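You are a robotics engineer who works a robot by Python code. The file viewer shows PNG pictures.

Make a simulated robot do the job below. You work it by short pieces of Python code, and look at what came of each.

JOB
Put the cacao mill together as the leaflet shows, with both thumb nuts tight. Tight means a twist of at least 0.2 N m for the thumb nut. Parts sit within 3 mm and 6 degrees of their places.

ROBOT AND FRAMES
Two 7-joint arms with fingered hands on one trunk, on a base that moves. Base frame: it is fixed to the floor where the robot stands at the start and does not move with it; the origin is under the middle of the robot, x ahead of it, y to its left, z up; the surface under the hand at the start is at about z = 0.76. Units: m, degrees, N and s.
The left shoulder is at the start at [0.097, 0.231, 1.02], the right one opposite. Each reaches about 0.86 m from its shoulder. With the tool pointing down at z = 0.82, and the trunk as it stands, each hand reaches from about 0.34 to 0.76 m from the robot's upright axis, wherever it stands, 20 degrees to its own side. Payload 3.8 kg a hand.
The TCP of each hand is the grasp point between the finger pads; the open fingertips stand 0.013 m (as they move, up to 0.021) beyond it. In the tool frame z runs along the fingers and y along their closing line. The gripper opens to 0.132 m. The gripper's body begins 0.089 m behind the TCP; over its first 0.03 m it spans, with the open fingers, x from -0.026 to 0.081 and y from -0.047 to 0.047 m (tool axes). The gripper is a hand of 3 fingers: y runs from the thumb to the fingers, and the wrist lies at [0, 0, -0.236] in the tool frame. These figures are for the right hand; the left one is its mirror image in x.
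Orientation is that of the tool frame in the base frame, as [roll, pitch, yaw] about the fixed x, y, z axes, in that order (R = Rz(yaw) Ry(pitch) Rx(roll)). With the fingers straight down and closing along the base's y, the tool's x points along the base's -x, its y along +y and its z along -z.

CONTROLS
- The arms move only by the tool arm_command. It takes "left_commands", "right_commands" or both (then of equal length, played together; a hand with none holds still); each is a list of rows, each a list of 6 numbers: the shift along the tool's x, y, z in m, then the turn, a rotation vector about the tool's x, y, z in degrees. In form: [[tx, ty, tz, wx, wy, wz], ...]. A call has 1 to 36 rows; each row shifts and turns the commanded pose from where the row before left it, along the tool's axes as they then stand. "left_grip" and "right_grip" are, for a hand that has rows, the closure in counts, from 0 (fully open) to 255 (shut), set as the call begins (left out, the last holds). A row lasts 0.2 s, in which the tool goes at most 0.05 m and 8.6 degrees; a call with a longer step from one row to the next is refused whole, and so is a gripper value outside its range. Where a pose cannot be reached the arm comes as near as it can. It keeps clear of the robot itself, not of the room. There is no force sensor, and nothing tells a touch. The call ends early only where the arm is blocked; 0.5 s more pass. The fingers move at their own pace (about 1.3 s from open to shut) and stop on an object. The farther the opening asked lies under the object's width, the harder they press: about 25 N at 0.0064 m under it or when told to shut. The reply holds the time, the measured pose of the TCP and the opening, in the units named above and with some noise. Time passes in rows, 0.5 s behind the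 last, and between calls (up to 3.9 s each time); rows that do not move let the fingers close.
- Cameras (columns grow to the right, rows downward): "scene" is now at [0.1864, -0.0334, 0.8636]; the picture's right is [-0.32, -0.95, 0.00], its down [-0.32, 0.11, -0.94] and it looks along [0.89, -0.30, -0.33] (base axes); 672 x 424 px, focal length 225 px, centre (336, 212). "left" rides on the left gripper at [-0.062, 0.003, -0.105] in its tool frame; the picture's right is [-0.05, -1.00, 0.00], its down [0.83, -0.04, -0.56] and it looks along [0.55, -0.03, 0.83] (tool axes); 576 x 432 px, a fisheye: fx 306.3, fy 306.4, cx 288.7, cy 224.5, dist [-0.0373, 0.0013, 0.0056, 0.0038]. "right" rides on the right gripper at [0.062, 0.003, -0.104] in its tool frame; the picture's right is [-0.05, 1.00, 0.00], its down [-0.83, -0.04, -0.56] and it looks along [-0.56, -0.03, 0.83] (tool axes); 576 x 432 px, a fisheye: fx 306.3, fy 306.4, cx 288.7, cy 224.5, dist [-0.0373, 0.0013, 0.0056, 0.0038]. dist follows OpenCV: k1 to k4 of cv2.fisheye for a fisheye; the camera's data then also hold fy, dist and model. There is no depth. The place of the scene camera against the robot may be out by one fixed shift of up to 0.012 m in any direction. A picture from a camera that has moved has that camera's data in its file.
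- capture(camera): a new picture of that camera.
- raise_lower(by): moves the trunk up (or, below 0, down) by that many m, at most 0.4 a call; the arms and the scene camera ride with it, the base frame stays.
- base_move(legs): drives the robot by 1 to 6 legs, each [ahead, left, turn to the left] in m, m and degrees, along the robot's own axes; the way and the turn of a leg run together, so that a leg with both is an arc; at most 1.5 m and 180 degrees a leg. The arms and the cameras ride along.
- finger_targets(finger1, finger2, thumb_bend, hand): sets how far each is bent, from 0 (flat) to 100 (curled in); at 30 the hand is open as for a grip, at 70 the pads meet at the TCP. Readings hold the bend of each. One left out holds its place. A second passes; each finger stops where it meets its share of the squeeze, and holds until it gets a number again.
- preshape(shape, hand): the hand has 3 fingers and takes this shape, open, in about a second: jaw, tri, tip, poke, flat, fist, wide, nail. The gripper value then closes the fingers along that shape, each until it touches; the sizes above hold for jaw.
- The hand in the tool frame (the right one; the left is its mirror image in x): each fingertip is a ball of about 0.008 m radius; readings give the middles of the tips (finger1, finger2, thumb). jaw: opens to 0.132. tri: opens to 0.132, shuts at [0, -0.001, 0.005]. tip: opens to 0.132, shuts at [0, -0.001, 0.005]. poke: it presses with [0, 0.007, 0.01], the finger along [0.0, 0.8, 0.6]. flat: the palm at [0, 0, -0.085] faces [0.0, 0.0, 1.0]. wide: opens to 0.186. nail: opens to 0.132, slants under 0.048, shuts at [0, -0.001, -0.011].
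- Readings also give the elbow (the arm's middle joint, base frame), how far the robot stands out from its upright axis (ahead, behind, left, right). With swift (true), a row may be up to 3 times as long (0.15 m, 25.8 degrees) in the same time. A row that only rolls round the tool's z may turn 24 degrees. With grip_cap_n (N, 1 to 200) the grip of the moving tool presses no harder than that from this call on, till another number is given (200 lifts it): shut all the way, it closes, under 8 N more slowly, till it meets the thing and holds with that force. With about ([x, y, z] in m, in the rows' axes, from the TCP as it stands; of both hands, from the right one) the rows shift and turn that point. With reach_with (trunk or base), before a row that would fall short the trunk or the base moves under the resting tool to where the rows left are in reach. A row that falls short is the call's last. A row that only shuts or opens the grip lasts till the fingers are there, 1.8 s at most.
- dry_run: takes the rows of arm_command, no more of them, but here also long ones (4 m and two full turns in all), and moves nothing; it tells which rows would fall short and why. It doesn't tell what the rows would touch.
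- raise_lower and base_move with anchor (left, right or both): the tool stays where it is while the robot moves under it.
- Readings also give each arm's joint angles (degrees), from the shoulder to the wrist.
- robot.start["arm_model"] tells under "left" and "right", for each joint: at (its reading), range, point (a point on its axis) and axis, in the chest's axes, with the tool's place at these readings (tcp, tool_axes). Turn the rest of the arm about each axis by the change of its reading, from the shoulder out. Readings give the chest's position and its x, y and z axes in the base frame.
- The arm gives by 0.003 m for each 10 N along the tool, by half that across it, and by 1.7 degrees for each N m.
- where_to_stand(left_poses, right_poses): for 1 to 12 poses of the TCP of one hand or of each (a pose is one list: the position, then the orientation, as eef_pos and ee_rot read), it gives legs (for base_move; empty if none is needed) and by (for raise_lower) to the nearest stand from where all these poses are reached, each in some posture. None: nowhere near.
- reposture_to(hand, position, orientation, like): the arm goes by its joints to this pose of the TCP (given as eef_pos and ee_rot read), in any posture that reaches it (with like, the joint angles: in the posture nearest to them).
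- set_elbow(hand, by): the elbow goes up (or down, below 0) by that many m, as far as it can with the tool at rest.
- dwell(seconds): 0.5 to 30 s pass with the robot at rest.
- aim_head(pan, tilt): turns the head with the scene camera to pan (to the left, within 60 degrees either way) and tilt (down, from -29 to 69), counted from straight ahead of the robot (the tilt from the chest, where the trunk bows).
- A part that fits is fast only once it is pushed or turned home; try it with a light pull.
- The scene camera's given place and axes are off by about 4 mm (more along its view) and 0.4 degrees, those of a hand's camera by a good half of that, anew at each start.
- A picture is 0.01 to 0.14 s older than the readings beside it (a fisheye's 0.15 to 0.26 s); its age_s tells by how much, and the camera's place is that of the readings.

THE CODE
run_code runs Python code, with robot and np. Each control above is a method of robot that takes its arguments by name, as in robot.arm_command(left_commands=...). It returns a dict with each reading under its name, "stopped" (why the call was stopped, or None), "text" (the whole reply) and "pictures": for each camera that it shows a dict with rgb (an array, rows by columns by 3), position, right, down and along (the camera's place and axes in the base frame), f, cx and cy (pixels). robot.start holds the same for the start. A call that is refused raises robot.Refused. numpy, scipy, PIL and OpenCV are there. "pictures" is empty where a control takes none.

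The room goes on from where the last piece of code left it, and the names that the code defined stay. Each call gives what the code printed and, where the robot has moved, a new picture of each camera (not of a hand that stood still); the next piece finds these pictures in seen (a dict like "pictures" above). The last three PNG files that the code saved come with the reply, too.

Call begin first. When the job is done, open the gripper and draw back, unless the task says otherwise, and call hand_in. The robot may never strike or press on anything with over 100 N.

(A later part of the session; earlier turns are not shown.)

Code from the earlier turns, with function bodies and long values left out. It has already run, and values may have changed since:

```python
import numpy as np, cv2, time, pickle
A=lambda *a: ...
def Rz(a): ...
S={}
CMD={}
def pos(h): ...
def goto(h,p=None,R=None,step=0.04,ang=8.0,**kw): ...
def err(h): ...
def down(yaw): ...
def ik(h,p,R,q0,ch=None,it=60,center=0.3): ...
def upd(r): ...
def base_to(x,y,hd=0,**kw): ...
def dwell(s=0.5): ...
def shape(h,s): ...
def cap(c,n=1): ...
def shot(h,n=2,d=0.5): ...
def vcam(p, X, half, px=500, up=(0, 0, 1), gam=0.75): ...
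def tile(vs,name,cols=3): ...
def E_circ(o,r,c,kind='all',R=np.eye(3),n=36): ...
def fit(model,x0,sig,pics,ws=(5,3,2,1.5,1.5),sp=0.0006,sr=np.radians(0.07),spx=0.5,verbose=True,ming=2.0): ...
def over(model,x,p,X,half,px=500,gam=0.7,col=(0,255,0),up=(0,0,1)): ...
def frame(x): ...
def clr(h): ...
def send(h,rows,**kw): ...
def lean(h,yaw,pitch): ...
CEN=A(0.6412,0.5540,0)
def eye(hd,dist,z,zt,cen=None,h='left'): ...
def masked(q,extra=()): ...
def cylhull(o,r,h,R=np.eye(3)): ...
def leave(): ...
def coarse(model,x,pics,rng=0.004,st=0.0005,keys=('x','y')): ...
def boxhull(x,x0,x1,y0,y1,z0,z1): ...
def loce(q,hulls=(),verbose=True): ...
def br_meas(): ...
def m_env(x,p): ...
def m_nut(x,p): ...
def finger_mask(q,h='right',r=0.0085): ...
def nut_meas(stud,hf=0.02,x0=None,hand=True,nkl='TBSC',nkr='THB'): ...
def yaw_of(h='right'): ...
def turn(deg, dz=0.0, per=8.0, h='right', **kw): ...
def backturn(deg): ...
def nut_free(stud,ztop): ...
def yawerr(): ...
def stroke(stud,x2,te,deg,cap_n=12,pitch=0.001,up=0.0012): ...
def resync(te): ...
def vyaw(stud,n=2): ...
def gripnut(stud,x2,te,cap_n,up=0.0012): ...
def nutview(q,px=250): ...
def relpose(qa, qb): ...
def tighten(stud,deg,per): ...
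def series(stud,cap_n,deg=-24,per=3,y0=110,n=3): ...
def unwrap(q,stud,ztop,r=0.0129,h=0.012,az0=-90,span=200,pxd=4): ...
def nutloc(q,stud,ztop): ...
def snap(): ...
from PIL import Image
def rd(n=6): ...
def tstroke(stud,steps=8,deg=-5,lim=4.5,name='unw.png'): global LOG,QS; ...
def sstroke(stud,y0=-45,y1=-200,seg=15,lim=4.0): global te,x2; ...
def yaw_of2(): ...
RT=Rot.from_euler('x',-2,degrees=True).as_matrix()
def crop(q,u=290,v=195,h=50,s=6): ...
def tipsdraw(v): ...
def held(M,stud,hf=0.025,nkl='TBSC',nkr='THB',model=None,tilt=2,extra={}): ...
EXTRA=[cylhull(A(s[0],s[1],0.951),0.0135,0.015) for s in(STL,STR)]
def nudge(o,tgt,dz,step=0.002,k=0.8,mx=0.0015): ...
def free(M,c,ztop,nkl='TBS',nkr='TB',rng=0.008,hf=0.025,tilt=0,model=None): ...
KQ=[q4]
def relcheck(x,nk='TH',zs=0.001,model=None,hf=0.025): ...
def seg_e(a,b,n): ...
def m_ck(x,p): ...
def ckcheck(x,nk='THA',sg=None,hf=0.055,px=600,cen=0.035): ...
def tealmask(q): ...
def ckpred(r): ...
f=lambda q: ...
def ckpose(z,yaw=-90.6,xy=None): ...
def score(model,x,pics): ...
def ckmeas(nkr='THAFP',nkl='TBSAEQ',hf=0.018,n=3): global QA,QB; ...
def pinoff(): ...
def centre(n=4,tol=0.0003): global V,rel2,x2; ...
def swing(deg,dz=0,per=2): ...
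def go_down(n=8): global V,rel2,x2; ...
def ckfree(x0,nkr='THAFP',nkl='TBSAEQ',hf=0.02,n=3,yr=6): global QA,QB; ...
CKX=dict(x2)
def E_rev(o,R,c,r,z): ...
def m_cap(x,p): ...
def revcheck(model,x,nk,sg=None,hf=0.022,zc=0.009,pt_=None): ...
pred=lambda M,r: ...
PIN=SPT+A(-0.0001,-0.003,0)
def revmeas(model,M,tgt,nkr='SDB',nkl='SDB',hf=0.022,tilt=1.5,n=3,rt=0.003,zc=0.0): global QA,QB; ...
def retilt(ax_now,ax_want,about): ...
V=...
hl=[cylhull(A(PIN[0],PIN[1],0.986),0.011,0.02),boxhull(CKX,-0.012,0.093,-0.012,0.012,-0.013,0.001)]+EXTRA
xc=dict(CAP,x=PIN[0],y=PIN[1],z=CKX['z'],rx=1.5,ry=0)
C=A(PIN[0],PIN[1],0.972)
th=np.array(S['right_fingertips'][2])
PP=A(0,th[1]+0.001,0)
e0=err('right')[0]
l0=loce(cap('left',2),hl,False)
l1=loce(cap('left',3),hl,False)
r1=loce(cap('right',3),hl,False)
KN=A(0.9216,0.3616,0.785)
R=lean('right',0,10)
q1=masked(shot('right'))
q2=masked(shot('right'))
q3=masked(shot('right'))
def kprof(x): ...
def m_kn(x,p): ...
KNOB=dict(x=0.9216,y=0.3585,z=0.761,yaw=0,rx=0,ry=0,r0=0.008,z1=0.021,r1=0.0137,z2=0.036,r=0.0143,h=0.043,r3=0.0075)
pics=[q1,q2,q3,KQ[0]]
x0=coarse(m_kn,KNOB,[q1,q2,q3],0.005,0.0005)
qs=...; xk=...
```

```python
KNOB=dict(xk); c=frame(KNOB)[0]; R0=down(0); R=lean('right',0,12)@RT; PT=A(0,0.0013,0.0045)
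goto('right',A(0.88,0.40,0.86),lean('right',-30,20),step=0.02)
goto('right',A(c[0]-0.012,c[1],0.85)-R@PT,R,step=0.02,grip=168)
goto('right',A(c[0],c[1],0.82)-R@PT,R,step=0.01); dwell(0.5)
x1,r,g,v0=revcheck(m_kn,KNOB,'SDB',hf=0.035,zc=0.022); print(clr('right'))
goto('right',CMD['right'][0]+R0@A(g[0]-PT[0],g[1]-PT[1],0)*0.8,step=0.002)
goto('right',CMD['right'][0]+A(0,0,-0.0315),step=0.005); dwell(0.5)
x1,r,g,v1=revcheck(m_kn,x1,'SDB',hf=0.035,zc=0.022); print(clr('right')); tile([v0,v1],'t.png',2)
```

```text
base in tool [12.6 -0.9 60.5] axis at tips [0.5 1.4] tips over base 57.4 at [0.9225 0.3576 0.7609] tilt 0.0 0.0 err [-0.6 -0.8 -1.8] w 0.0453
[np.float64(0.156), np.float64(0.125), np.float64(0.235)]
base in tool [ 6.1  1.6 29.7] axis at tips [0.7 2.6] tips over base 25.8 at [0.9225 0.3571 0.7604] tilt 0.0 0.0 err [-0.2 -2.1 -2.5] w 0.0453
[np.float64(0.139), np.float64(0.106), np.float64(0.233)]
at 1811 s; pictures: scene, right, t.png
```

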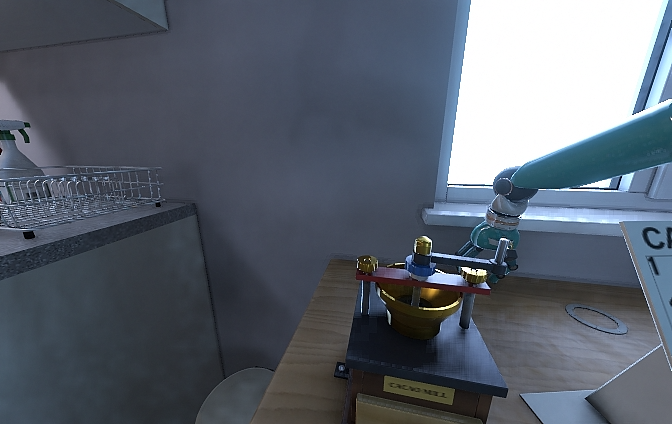

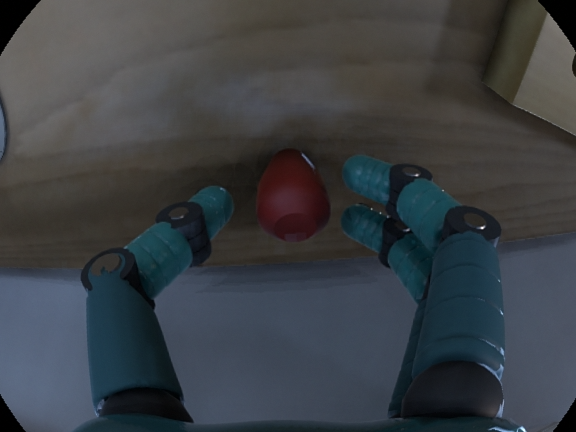

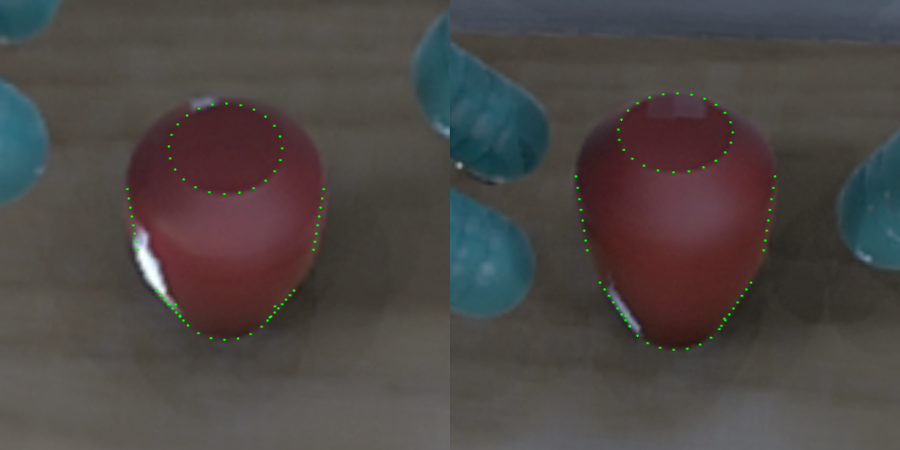

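```python
goto('right',CMD['right'][0]+A(-0.0005,0.0003,0.002),step=0.001)
send('right',[[0]*6]*3,grip=195,grip_cap_n=4); print(S['right_width'])
send('right',[[0]*6]*4,grip=255,grip_cap_n=4); send('right',[[0]*6]*2,grip=255,grip_cap_n=10); print(S['right_width'],S['right_fingertips'])
SGT=dict(x=0.003,y=0.003,z=0.0015,rx=2,ry=2)
x1,r,g,v0=revcheck(m_kn,x1,'SDB',SGT,hf=0.035,zc=0.022)
goto('right',CMD['right'][0]+A(0,0,0.004),step=0.002); dwell(0.5)
x1,r,g,v1=revcheck(m_kn,pred(KNOB,r),'SDB',SGT,hf=0.035,zc=0.022); dwell(8)
x1,r,g,v2=revcheck(m_kn,x1,'SDB',SGT,hf=0.035,zc=0.022); tile([v0,v1,v2],'t.png',3)
```

```text
0.0321
0.023 [[0.0119, 0.0176, 0.0046], [-0.0121, 0.0193, 0.0057], [0.0006, -0.0193, 0.0029]]
base in tool [ 5.6  0.1 32.7] axis at tips [-0.4  1.7] tips over base 28.8 at [0.9234 0.3578 0.7612] tilt -0.8 -0.2 err [ 0.1 -0.9  0.1] w 0.023
base in tool [ 5.6  0.  32.7] axis at tips [-0.5  1.6] tips over base 28.9 at [0.9235 0.3567 0.7649] tilt -0.8 -0.0 err [ 1.3 -1.2 -0.5] w 0.0231
base in tool [ 5.4  0.4 33.2] axis at tips [-0.6  1.3] tips over base 29.4 at [0.9237 0.3571 0.7644] tilt 0.6 -0.3 err [ 1.2 -1.2 -0.6] w 0.0223
at 1825 s; pictures: scene, right, t.png
```

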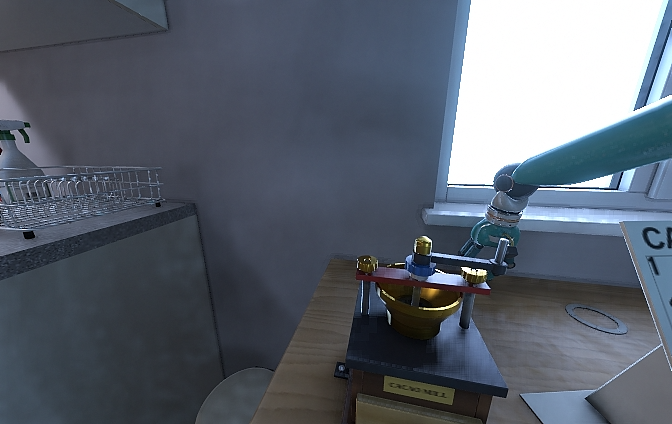

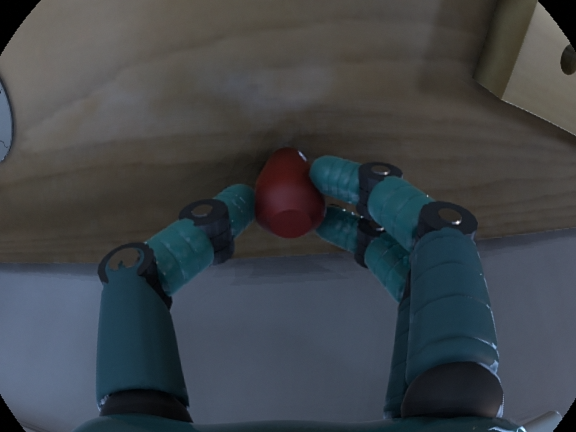

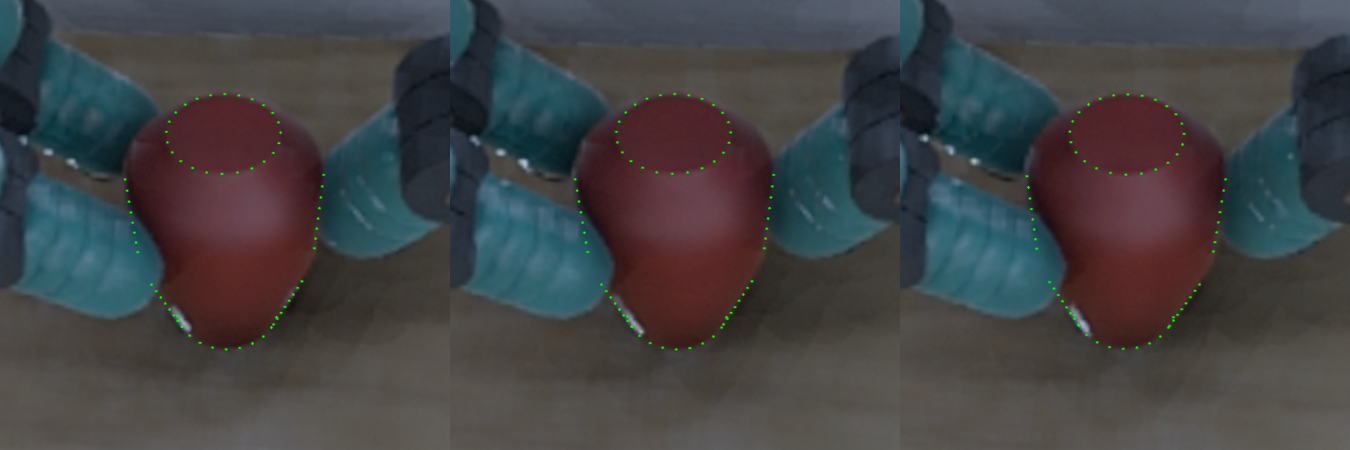

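```python
rel=r; RP=CMD['right'][1]
goto('right',CMD['right'][0]+A(-0.03,0,0.06),step=0.012); goto('right',A(0.85,0.37,1.0),step=0.03)
goto('right',A(0.80,0.40,1.16),step=0.03); print(S['right_width'])
base_to(0.14,0.54,26); base_to(0.14,0.645,26); print(S['robot x, y, heading'],S['right_width'],pos('right'))
o,Rk=frame(CKX); KP=o+Rk@A(CKX['L'],0,CKX['pz']); KAX=Rk[:,2]; print(KP,KAX)
p,Rl=eye(-20,0.225,1.005,0.99,cen=A(0.64,0.485,0)); print(p,ik('left',p,Rl,S['left_joint angles'])[1:])
goto('left',p+A(-0.08,0.20,0.13),Rl); goto('left',p+A(-0.04,0.04,0.02),Rl); goto('left',p,Rl,step=0.02); print(clr('left'))
R=Rz(-90)@RP
goto('right',A(0.68,0.50,1.14),Rz(-45)@RP,step=0.03); goto('right',A(KP[0],KP[1],1.07)-R@rel[0],R,step=0.03); goto('right',A(KP[0],KP[1],KP[2]+0.02)-R@rel[0],step=0.015); dwell(0.5)
print(clr('right'),S['right_joint angles'])
x2,rel2,V=revmeas(m_kn,KNOB,KP,hf=0.045,zc=0.005,tilt=4,rt=0.0039); tile(V,'t.png',2)
```

```text
0.0224
[ 0.1388  0.6433 25.9   ] 0.0224 [0.7595 0.5103 1.1601]
[0.6387 0.4672 0.9906] [ 0.01   -0.0493  0.9987]
[0.5433 0.5234 0.99  ] (np.float64(1.3503447672291992e-16), np.float64(24.956209633117837), array([0.3885, 0.874 , 1.2176]))
!! (array([-39.0983, 130.0603,  13.073 ]), array([-0.6291, 14.699 , 14.6829])) ['left hand out of reach, approached as far as the arm can: row 8 (row 8: joint 4, 6 at its end (1 is at the shoulder); short by 0.024 m and 4.0 degrees)', "left joints allow a turn about the tool's z of: [150.0, -190.0]"]
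Traceback (most recent call last):
  File "code227", line 7, in <module>
    goto('left',p+A(-0.08,0.20,0.13),Rl); goto('left',p+A(-0.04,0.04,0.02),Rl); goto('left',p,Rl,step=0.02); print(clr('left'))
    ~~~~^^^^^^^^^^^^^^^^^^^^^^^^^^^^^^^^
  File "code62", line 12, in send
    print('!!',e,[l for l in r['text'].split('\n') if ':' not in l[:32] or 'short' in l or 'stop' in l]); sync(h); raise RuntimeError('move fell short')
                                                                                                                   ^^^^^^^^^^^^^^^^^^^^^^^^^^^^^^^^^^^^^
RuntimeError: move fell short
at 1836 s; pictures: scene, right, left
```

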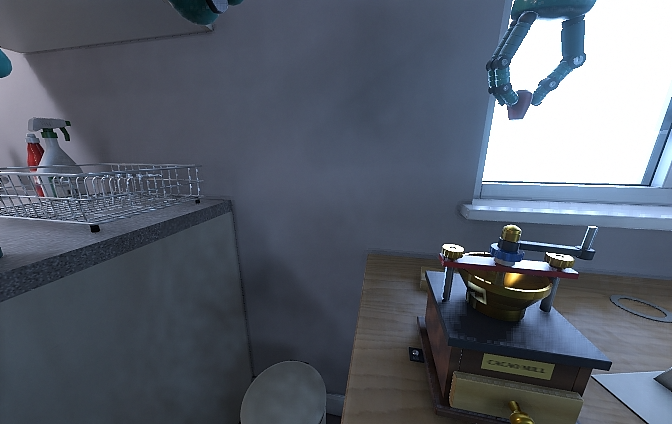

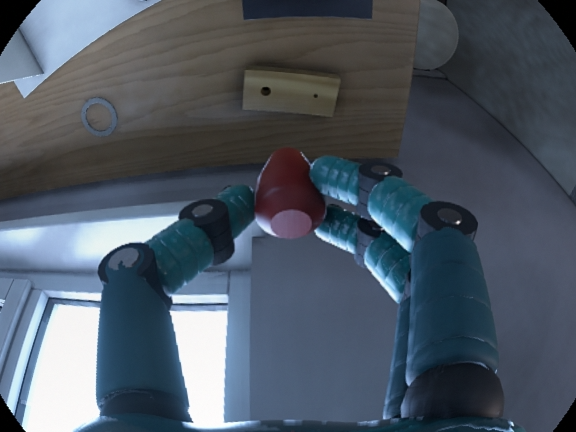

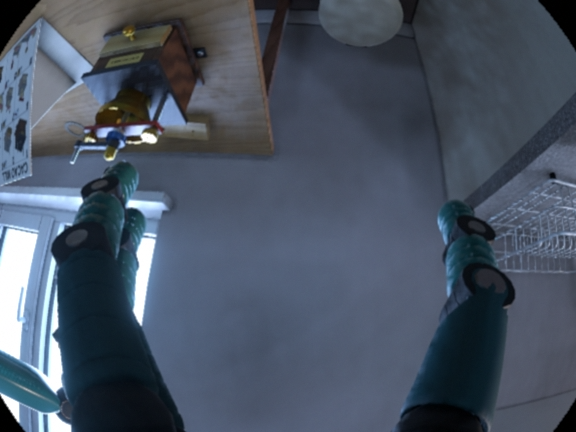

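```python
p0,R0l=eye(-30,0.21,0.99,0.96)
goto('left',p0+A(-0.06,0.16,0.10),R0l); goto('left',p0+A(-0.03,0.0,0.03),R0l); goto('left',p,Rl,step=0.02); print(clr('left'),S['left_joint angles'])
R=Rz(-90)@RP
goto('right',A(0.68,0.50,1.14),Rz(-45)@RP,step=0.03); goto('right',A(KP[0],KP[1],1.07)-R@rel[0],R,step=0.03); goto('right',A(KP[0],KP[1],KP[2]+0.02)-R@rel[0],step=0.015); dwell(0.5)
print(clr('right'),S['right_joint angles'])
x2,rel2,V=revmeas(m_kn,KNOB,KP,hf=0.045,zc=0.005,tilt=4,rt=0.0039); tile(V,'t.png',2)
```

```text
[np.float64(0.543), np.float64(0.34), np.float64(0.147)] [78.0, -6.1, -67.6, 106.9, 17.2, -90.4, -25.3]
[np.float64(0.318), np.float64(0.267), np.float64(0.08)] [111.2, 93.7, -94.5, 119.0, 101.9, -93.8, 71.2]
base [-0.89  0.93 18.42] axis [-0.2  0.6] tool err [-1.3  1.3 -1.9] rel [ 5.2  0.7 33. ] w 0.0225
at 1845 s; pictures: scene, right, left, t.png
```

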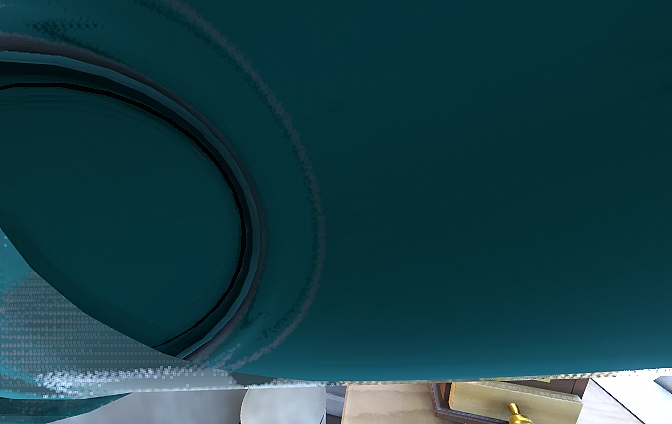

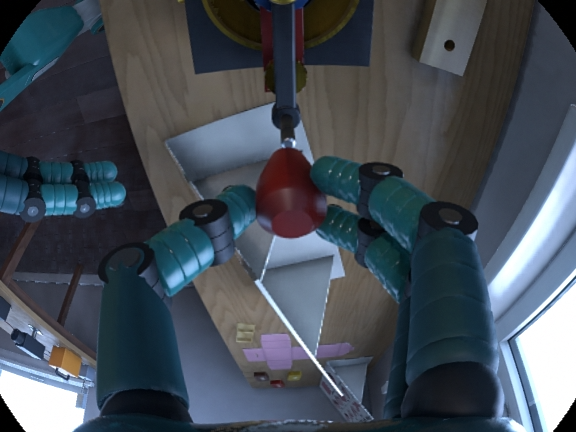

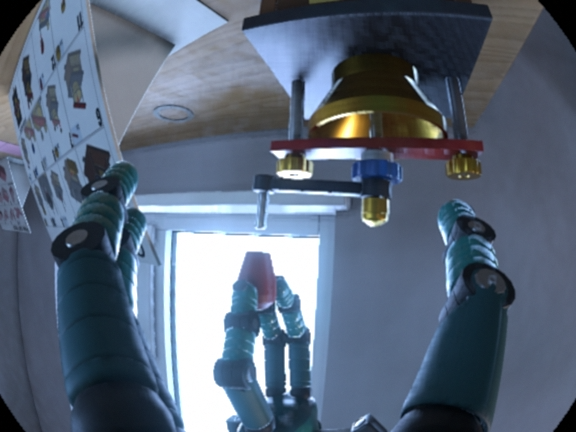

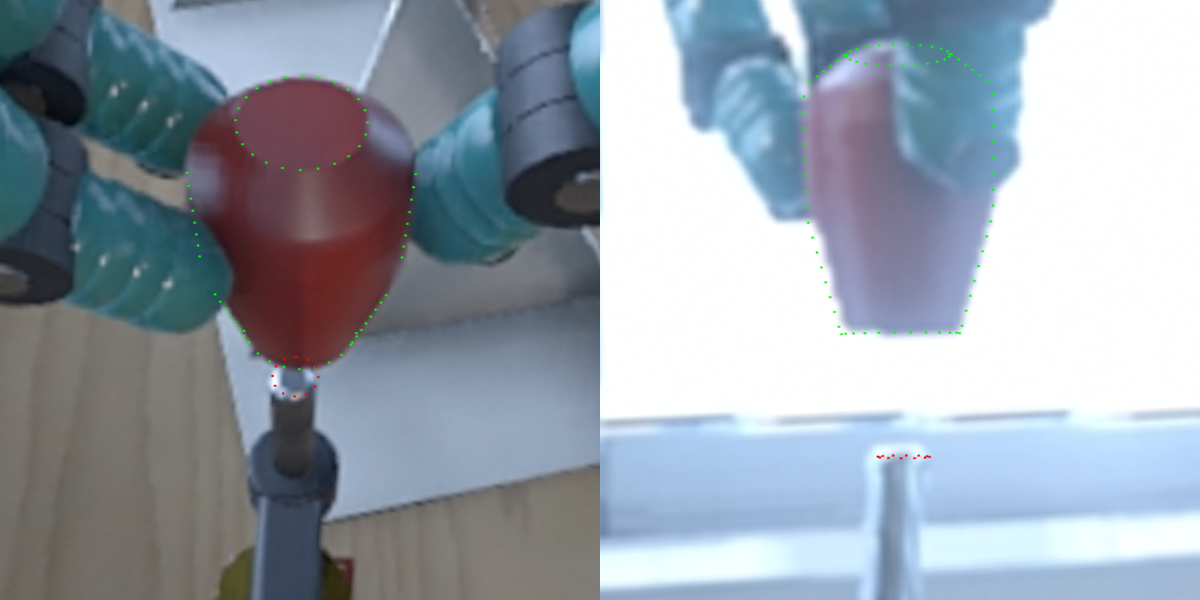

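```python
print(err('left')); rel=rel2; KP2=KP+A(0.0001,0.0014,0.0006)
retilt(frame(x2)[1][:,2],A(0.003,-0.045,1),rel[0])
nudge(frame(x2)[0],KP2,-0.0145,step=0.003,k=0.9,mx=0.003)
x2,rel2,V=revmeas(m_kn,KNOB,KP2,hf=0.022,zc=0.0,tilt=3,rt=0.0039); tile(V,'t.png',2); print(clr('right'))
```

```text
(array([ 0.0718, -0.0251,  0.673 ]), array([-0.2343,  0.0699, -0.1169]))
base [-0.19 -0.4   4.43] axis [ 0.2 -3. ] tool err [-1.3  1.  -0.3] rel [ 5.2  0.7 33.4] w 0.0225
[np.float64(0.316), np.float64(0.256), np.float64(0.076)]
at 1848 s; pictures: scene, right, t.png
```

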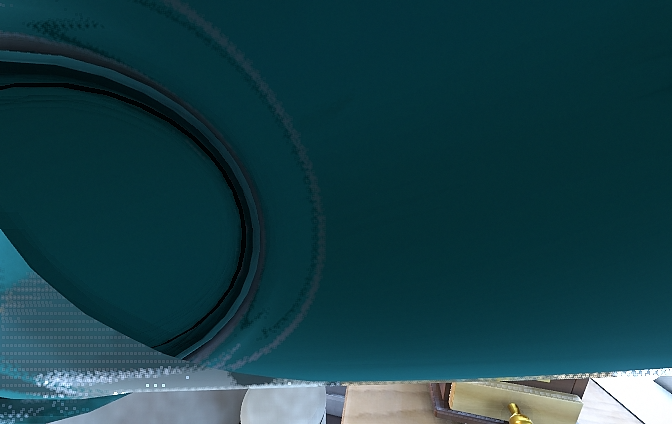

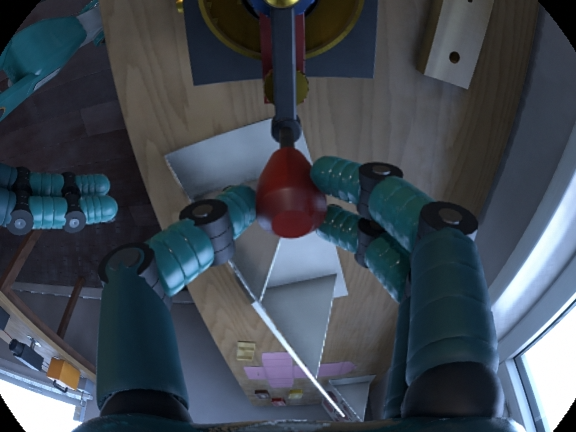

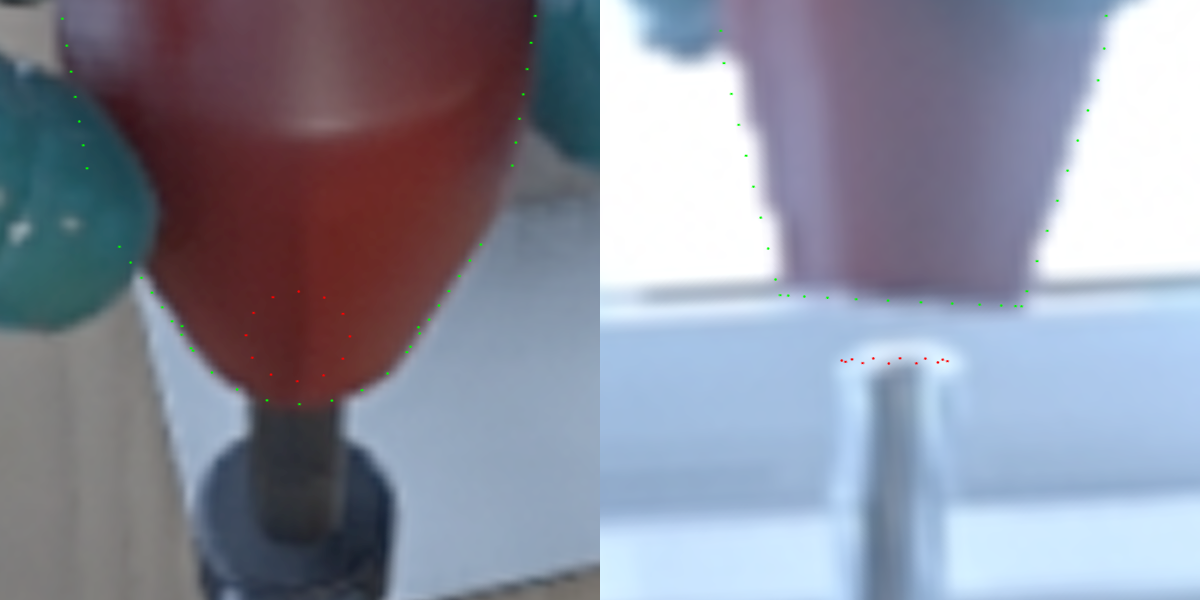

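```python
rel=rel2; AXK=A(0.003,-0.045,1); VV=[]
def online(z): return KP2+AXK*(z-KP2[2])
for dz in(-0.003,-0.003,-0.003,-0.004):
    o=frame(x2)[0]; d=np.clip((online(o[2])-o)[:2],-0.0008,0.0008)*0.5
    goto('right',CMD['right'][0]+A(d[0],d[1],0)+AXK*dz,step=0.0012); x2,rel2,V=revmeas(m_kn,KNOB,KP2,hf=0.022,tilt=2,rt=0.0039,n=2)
    VV.append(over(m_ck,CKX,QA,A(0.64,0.485,0.98),0.035,450))
    if abs(rel2[0][2]-rel[0][2])>0.0012 or err('right')[0][2]>2.5: break
tile(V,'t.png',2); tile(VV,'v.png',4)
```

```text
base [ 0.59 -0.15  1.64] axis [ 0.4 -2.6] tool err [-0.6  0.8 -0.5] rel [ 5.3  0.8 33. ] w 0.0225
base [ 0.6   0.2  -1.47] axis [ 0.4 -2.5] tool err [-0.3  1.5 -0.1] rel [ 5.   0.7 33.6] w 0.0225
base [ 0.65 -0.24 -4.54] axis [ 0.4 -2.4] tool err [ 0.2  0.6 -1. ] rel [ 5.2  0.7 32.7] w 0.0225
base [ 0.51  0.76 -9.  ] axis [ 0.4 -2.5] tool err [ 0.3  1.1 -1.3] rel [ 5.3  0.8 32.8] w 0.0225
at 1852 s; pictures: scene, right, t.png, v.png
```

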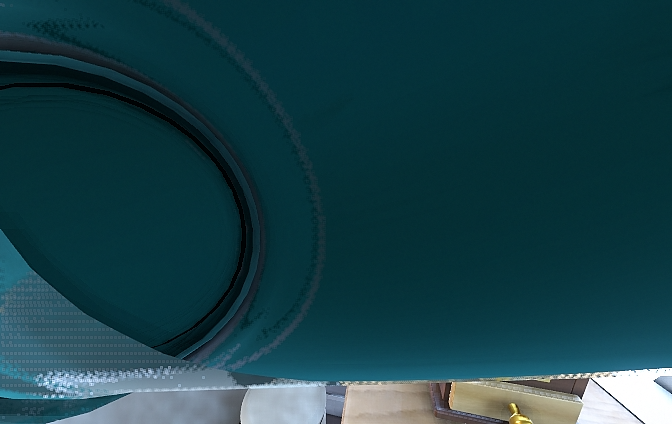

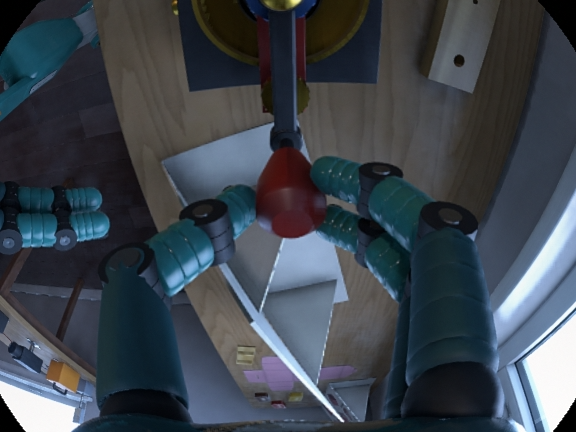

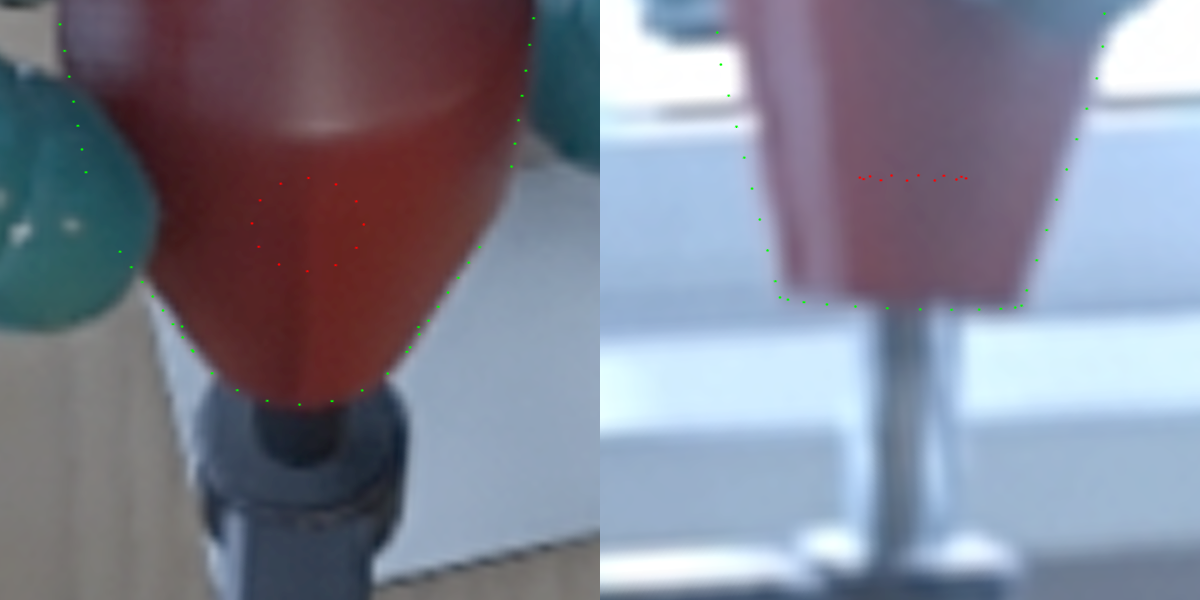

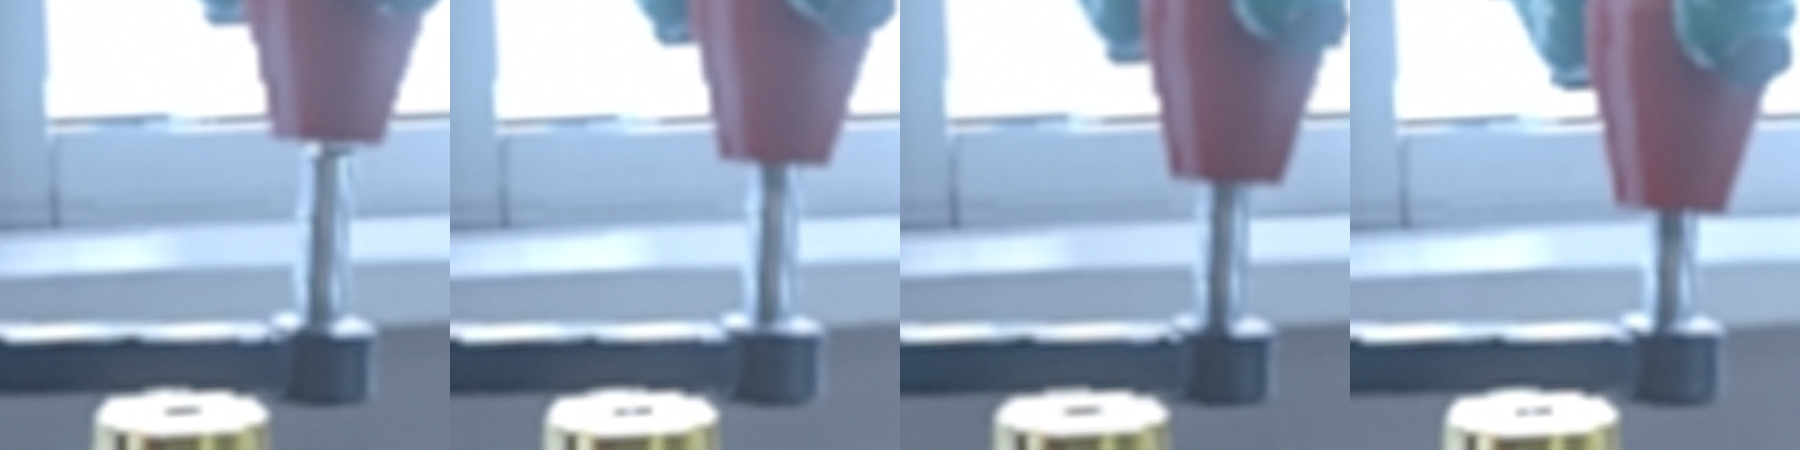

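```python
VV=[]
for dz in(-0.004,-0.004,-0.004,-0.003,-0.002):
    o=frame(x2)[0]; d=np.clip((online(o[2])+A(0.0003,0,0)-o)[:2],-0.0008,0.0008)*0.5
    goto('right',CMD['right'][0]+A(d[0],d[1],0)+AXK*dz,step=0.0012); x2,rel2,V=revmeas(m_kn,KNOB,KP2,hf=0.022,tilt=2,rt=0.0039,n=2)
    VV.append(vcam(QA,A(0.64,0.48,0.97),0.03,360))
    if abs(rel2[0][2]-rel[0][2])>0.0012 or err('right')[0][2]>2.5: break
tile(V,'t.png',2); tile(VV,'v.png',5); print(clr('right'))
```

```text
base [ -0.53   0.63 -13.51] axis [ 0.4 -2.5] tool err [-0.5  1.1 -1.6] rel [ 5.2  0.7 33. ] w 0.0225
base [  0.25   1.01 -16.82] axis [ 0.4 -2.8] tool err [-0.2  1.4 -0.6] rel [ 5.2  0.7 33.4] w 0.0225
base [  0.47   1.   -21.34] axis [ 0.4 -3.1] tool err [ 0.1  1.1 -1.5] rel [ 5.4  0.7 32.9] w 0.0225
base [  0.24   1.17 -25.14] axis [ 0.5 -2.9] tool err [ 0.   1.  -2.4] rel [ 5.5  0.6 32.9] w 0.0225
base [  0.12   1.   -26.56] axis [ 0.4 -2.7] tool err [-0.2  0.9 -1.7] rel [ 5.4  0.8 33. ] w 0.0225
[np.float64(0.303), np.float64(0.23), np.float64(0.08)]
at 1857 s; pictures: scene, right, t.png, v.png
```

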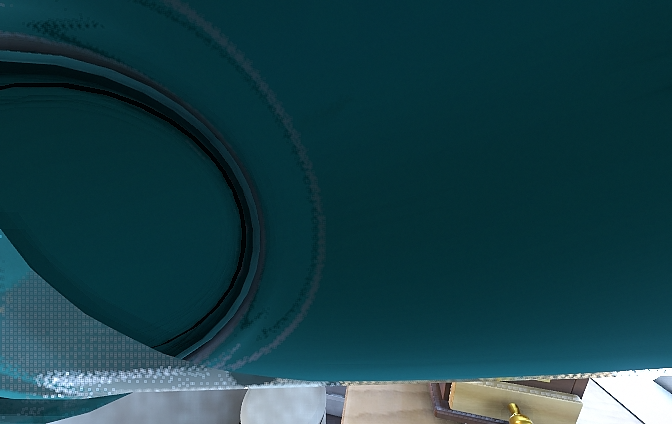

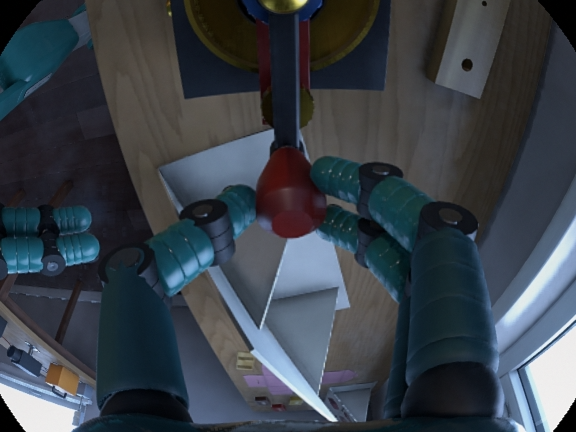

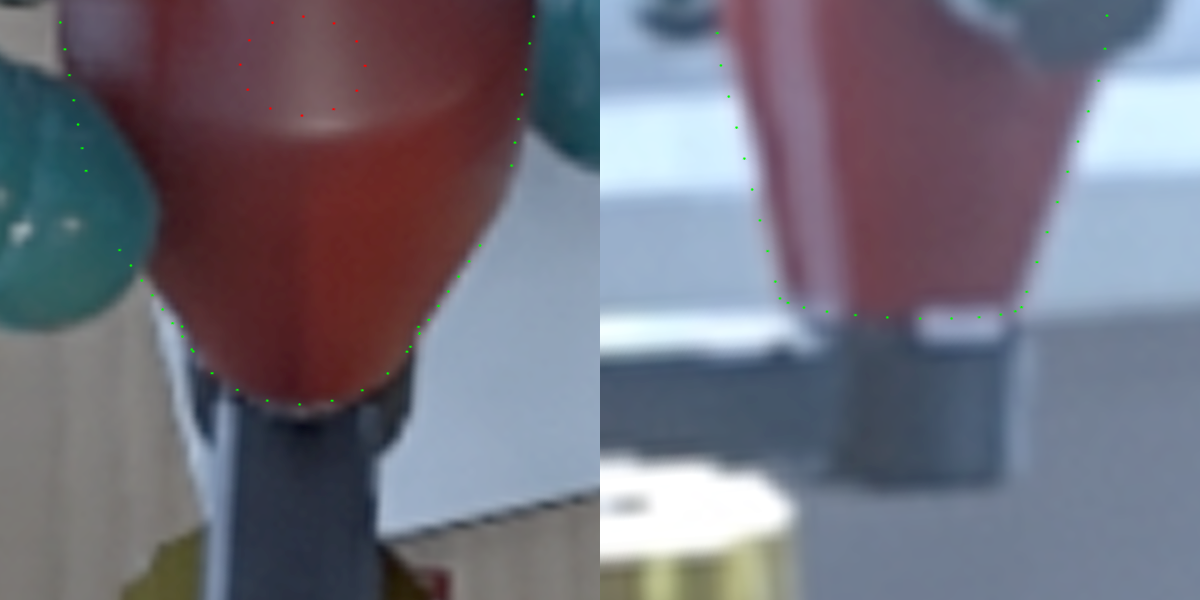

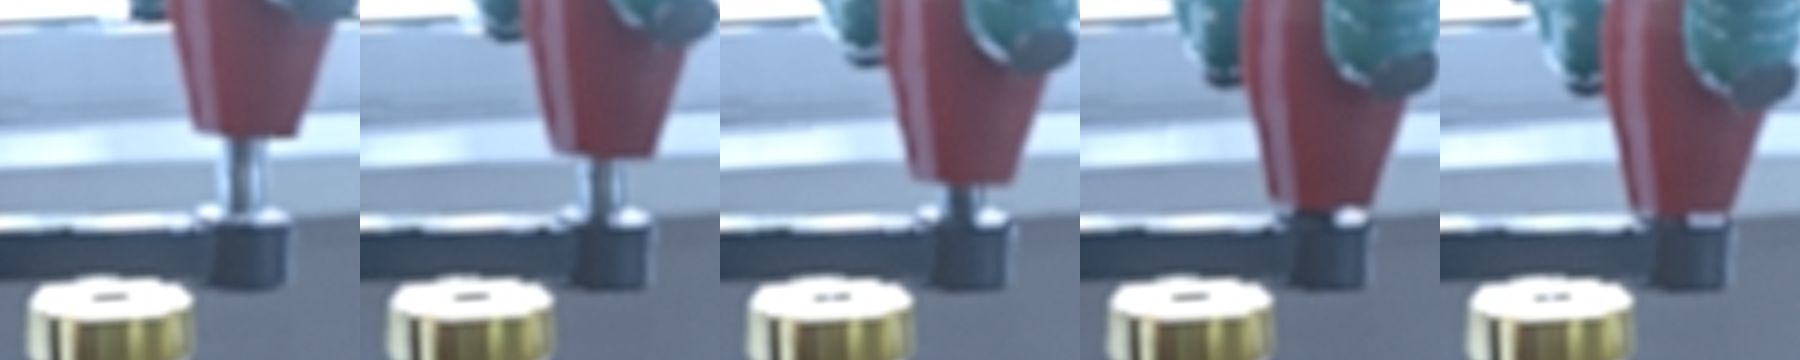

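```python
goto('right',CMD['right'][0]+A(0.0015,0,0),step=0.0007)
goto('right',CMD['right'][0]+AXK*-0.002,step=0.0007); dwell(0.5); x2,rel2,V=revmeas(m_kn,KNOB,KP2,hf=0.022,tilt=2,rt=0.0039,n=2)
send('right',[[0]*6]*3,grip=200,grip_cap_n=4); send('right',[[0]*6]*2,grip=172); dwell(0.5)
goto('right',CMD['right'][0]+A(0,0.003,0.04),step=0.006); dwell(1.0)
hl=[cylhull(A(PIN[0],PIN[1],0.986),0.011,0.02),cylhull(A(KP2[0],KP2[1],1.005),0.015,0.042),boxhull(CKX,-0.012,0.093,-0.012,0.012,-0.013,0.001)]+EXTRA
l1=loce(cap('left',3),hl,False); r1=loce(cap('right',3),hl,False)
tile([V[1],vcam(l1,A(0.64,0.47,0.968),0.022,600),vcam(l1,A(0.64,0.53,0.96),0.1,600)],'t.png',3)
```

```text
base [  1.98   1.42 -27.82] axis [ 0.3 -3.1] tool err [ 0.1  1.4 -0.8] rel [ 5.3  0.8 33.2] w 0.0225
at 1865 s; pictures: scene, right, t.png
```

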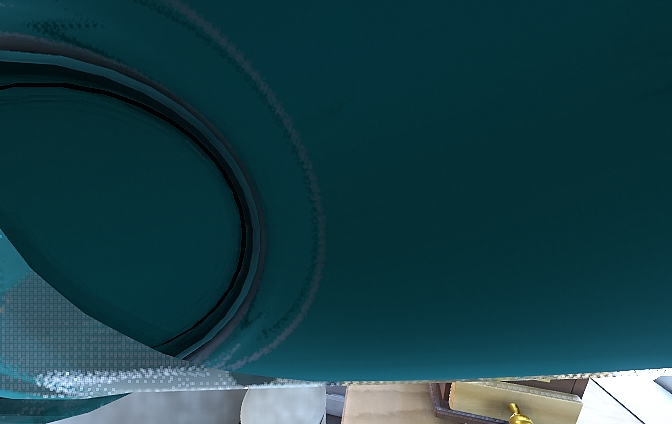

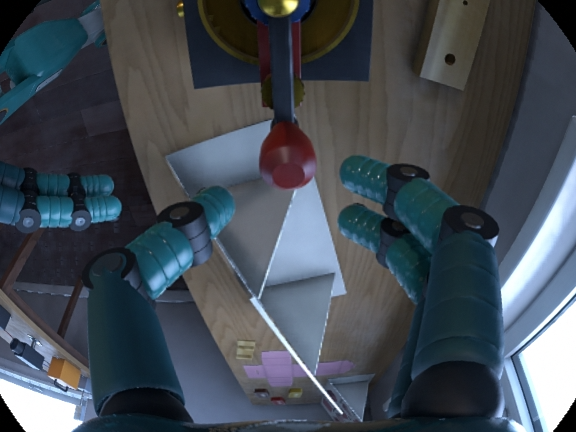

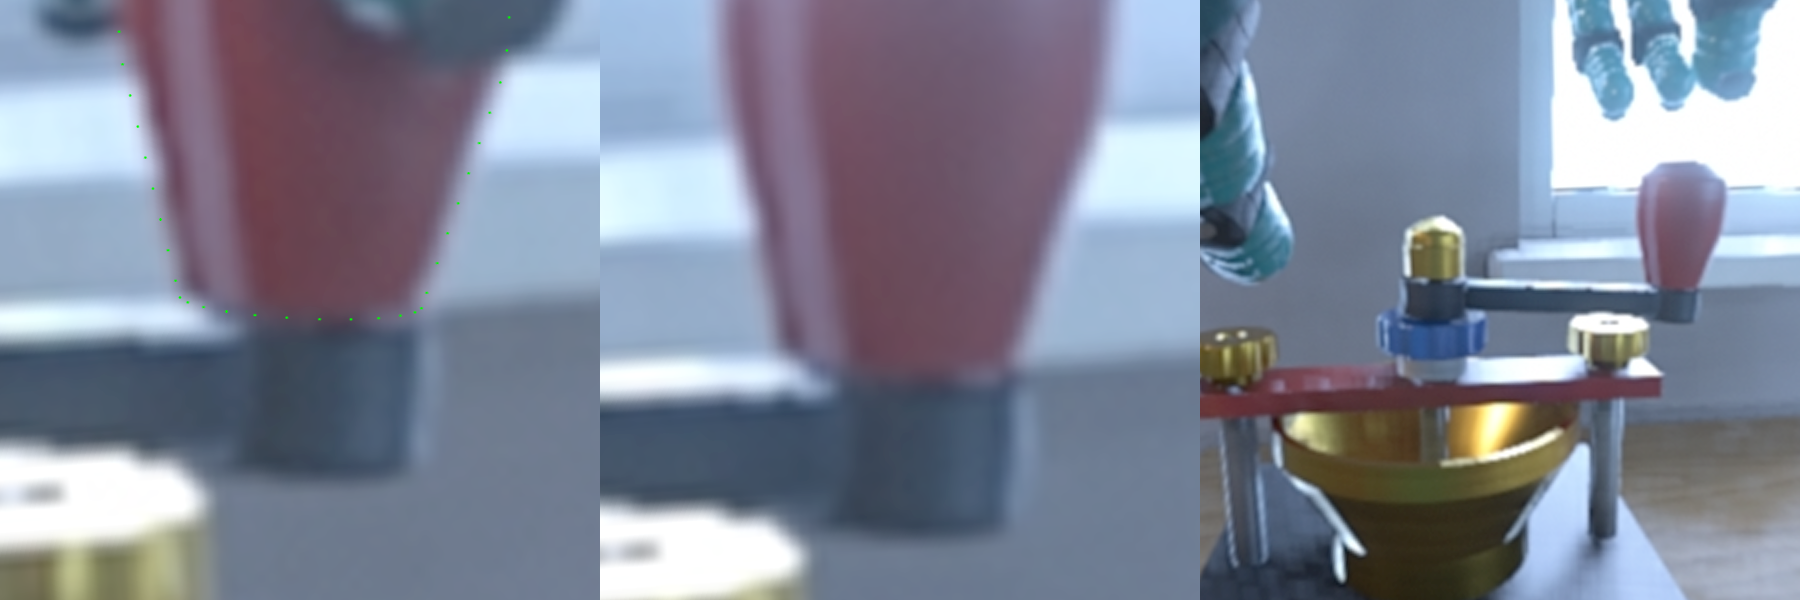

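```python
goto('right',CMD['right'][0]+A(0,0.01,0.02),step=0.01,grip=120)
goto('right',A(0.66,0.53,1.05),down(-20),step=0.02)
p0,R0l=eye(-30,0.21,0.99,0.96); goto('left',p0+A(-0.02,0,0.01),R0l,step=0.02); dwell(0.5)
EX0=list(EXTRA); EXTRA+=[cylhull(A(PIN[0],PIN[1],0.986),0.011,0.02),cylhull(A(KP2[0],KP2[1],1.005),0.015,0.042)]
x2,te,V=ckfree(CKX,nkr='AB',nkl='BSAE',yr=3); la=QA; dwell(30)
x3,te,V2=ckfree(CKX,nkr='AB',nkl='BSAE',yr=3); lb=QA
tile(V+V2,'t.png',3)
va,vb=[cv2.resize(q['rgb'][150:300,170:430],None,fx=3,fy=3,interpolation=cv2.INTER_CUBIC).astype(float) for q in(la,lb)]; vb*=va.mean()/vb.mean()
Image.fromarray(np.hstack([vb,128+4*(vb-va)])[::-1,::-1].clip(0,255).astype(np.uint8)).save('d.png')
```

```text
hub top over ring 12.02 [-0.25 -2.72] axis [ 1.7 -3.5] yaw -90.1 tool err [ 0.8  1.1 -1.6]
hub top over ring 11.89 [-0.11 -2.88] axis [ 1.5 -3.4] yaw -90.4 tool err [ 0.7  0.7 -1.6]
at 1900 s; pictures: scene, right, left, t.png, d.png
```

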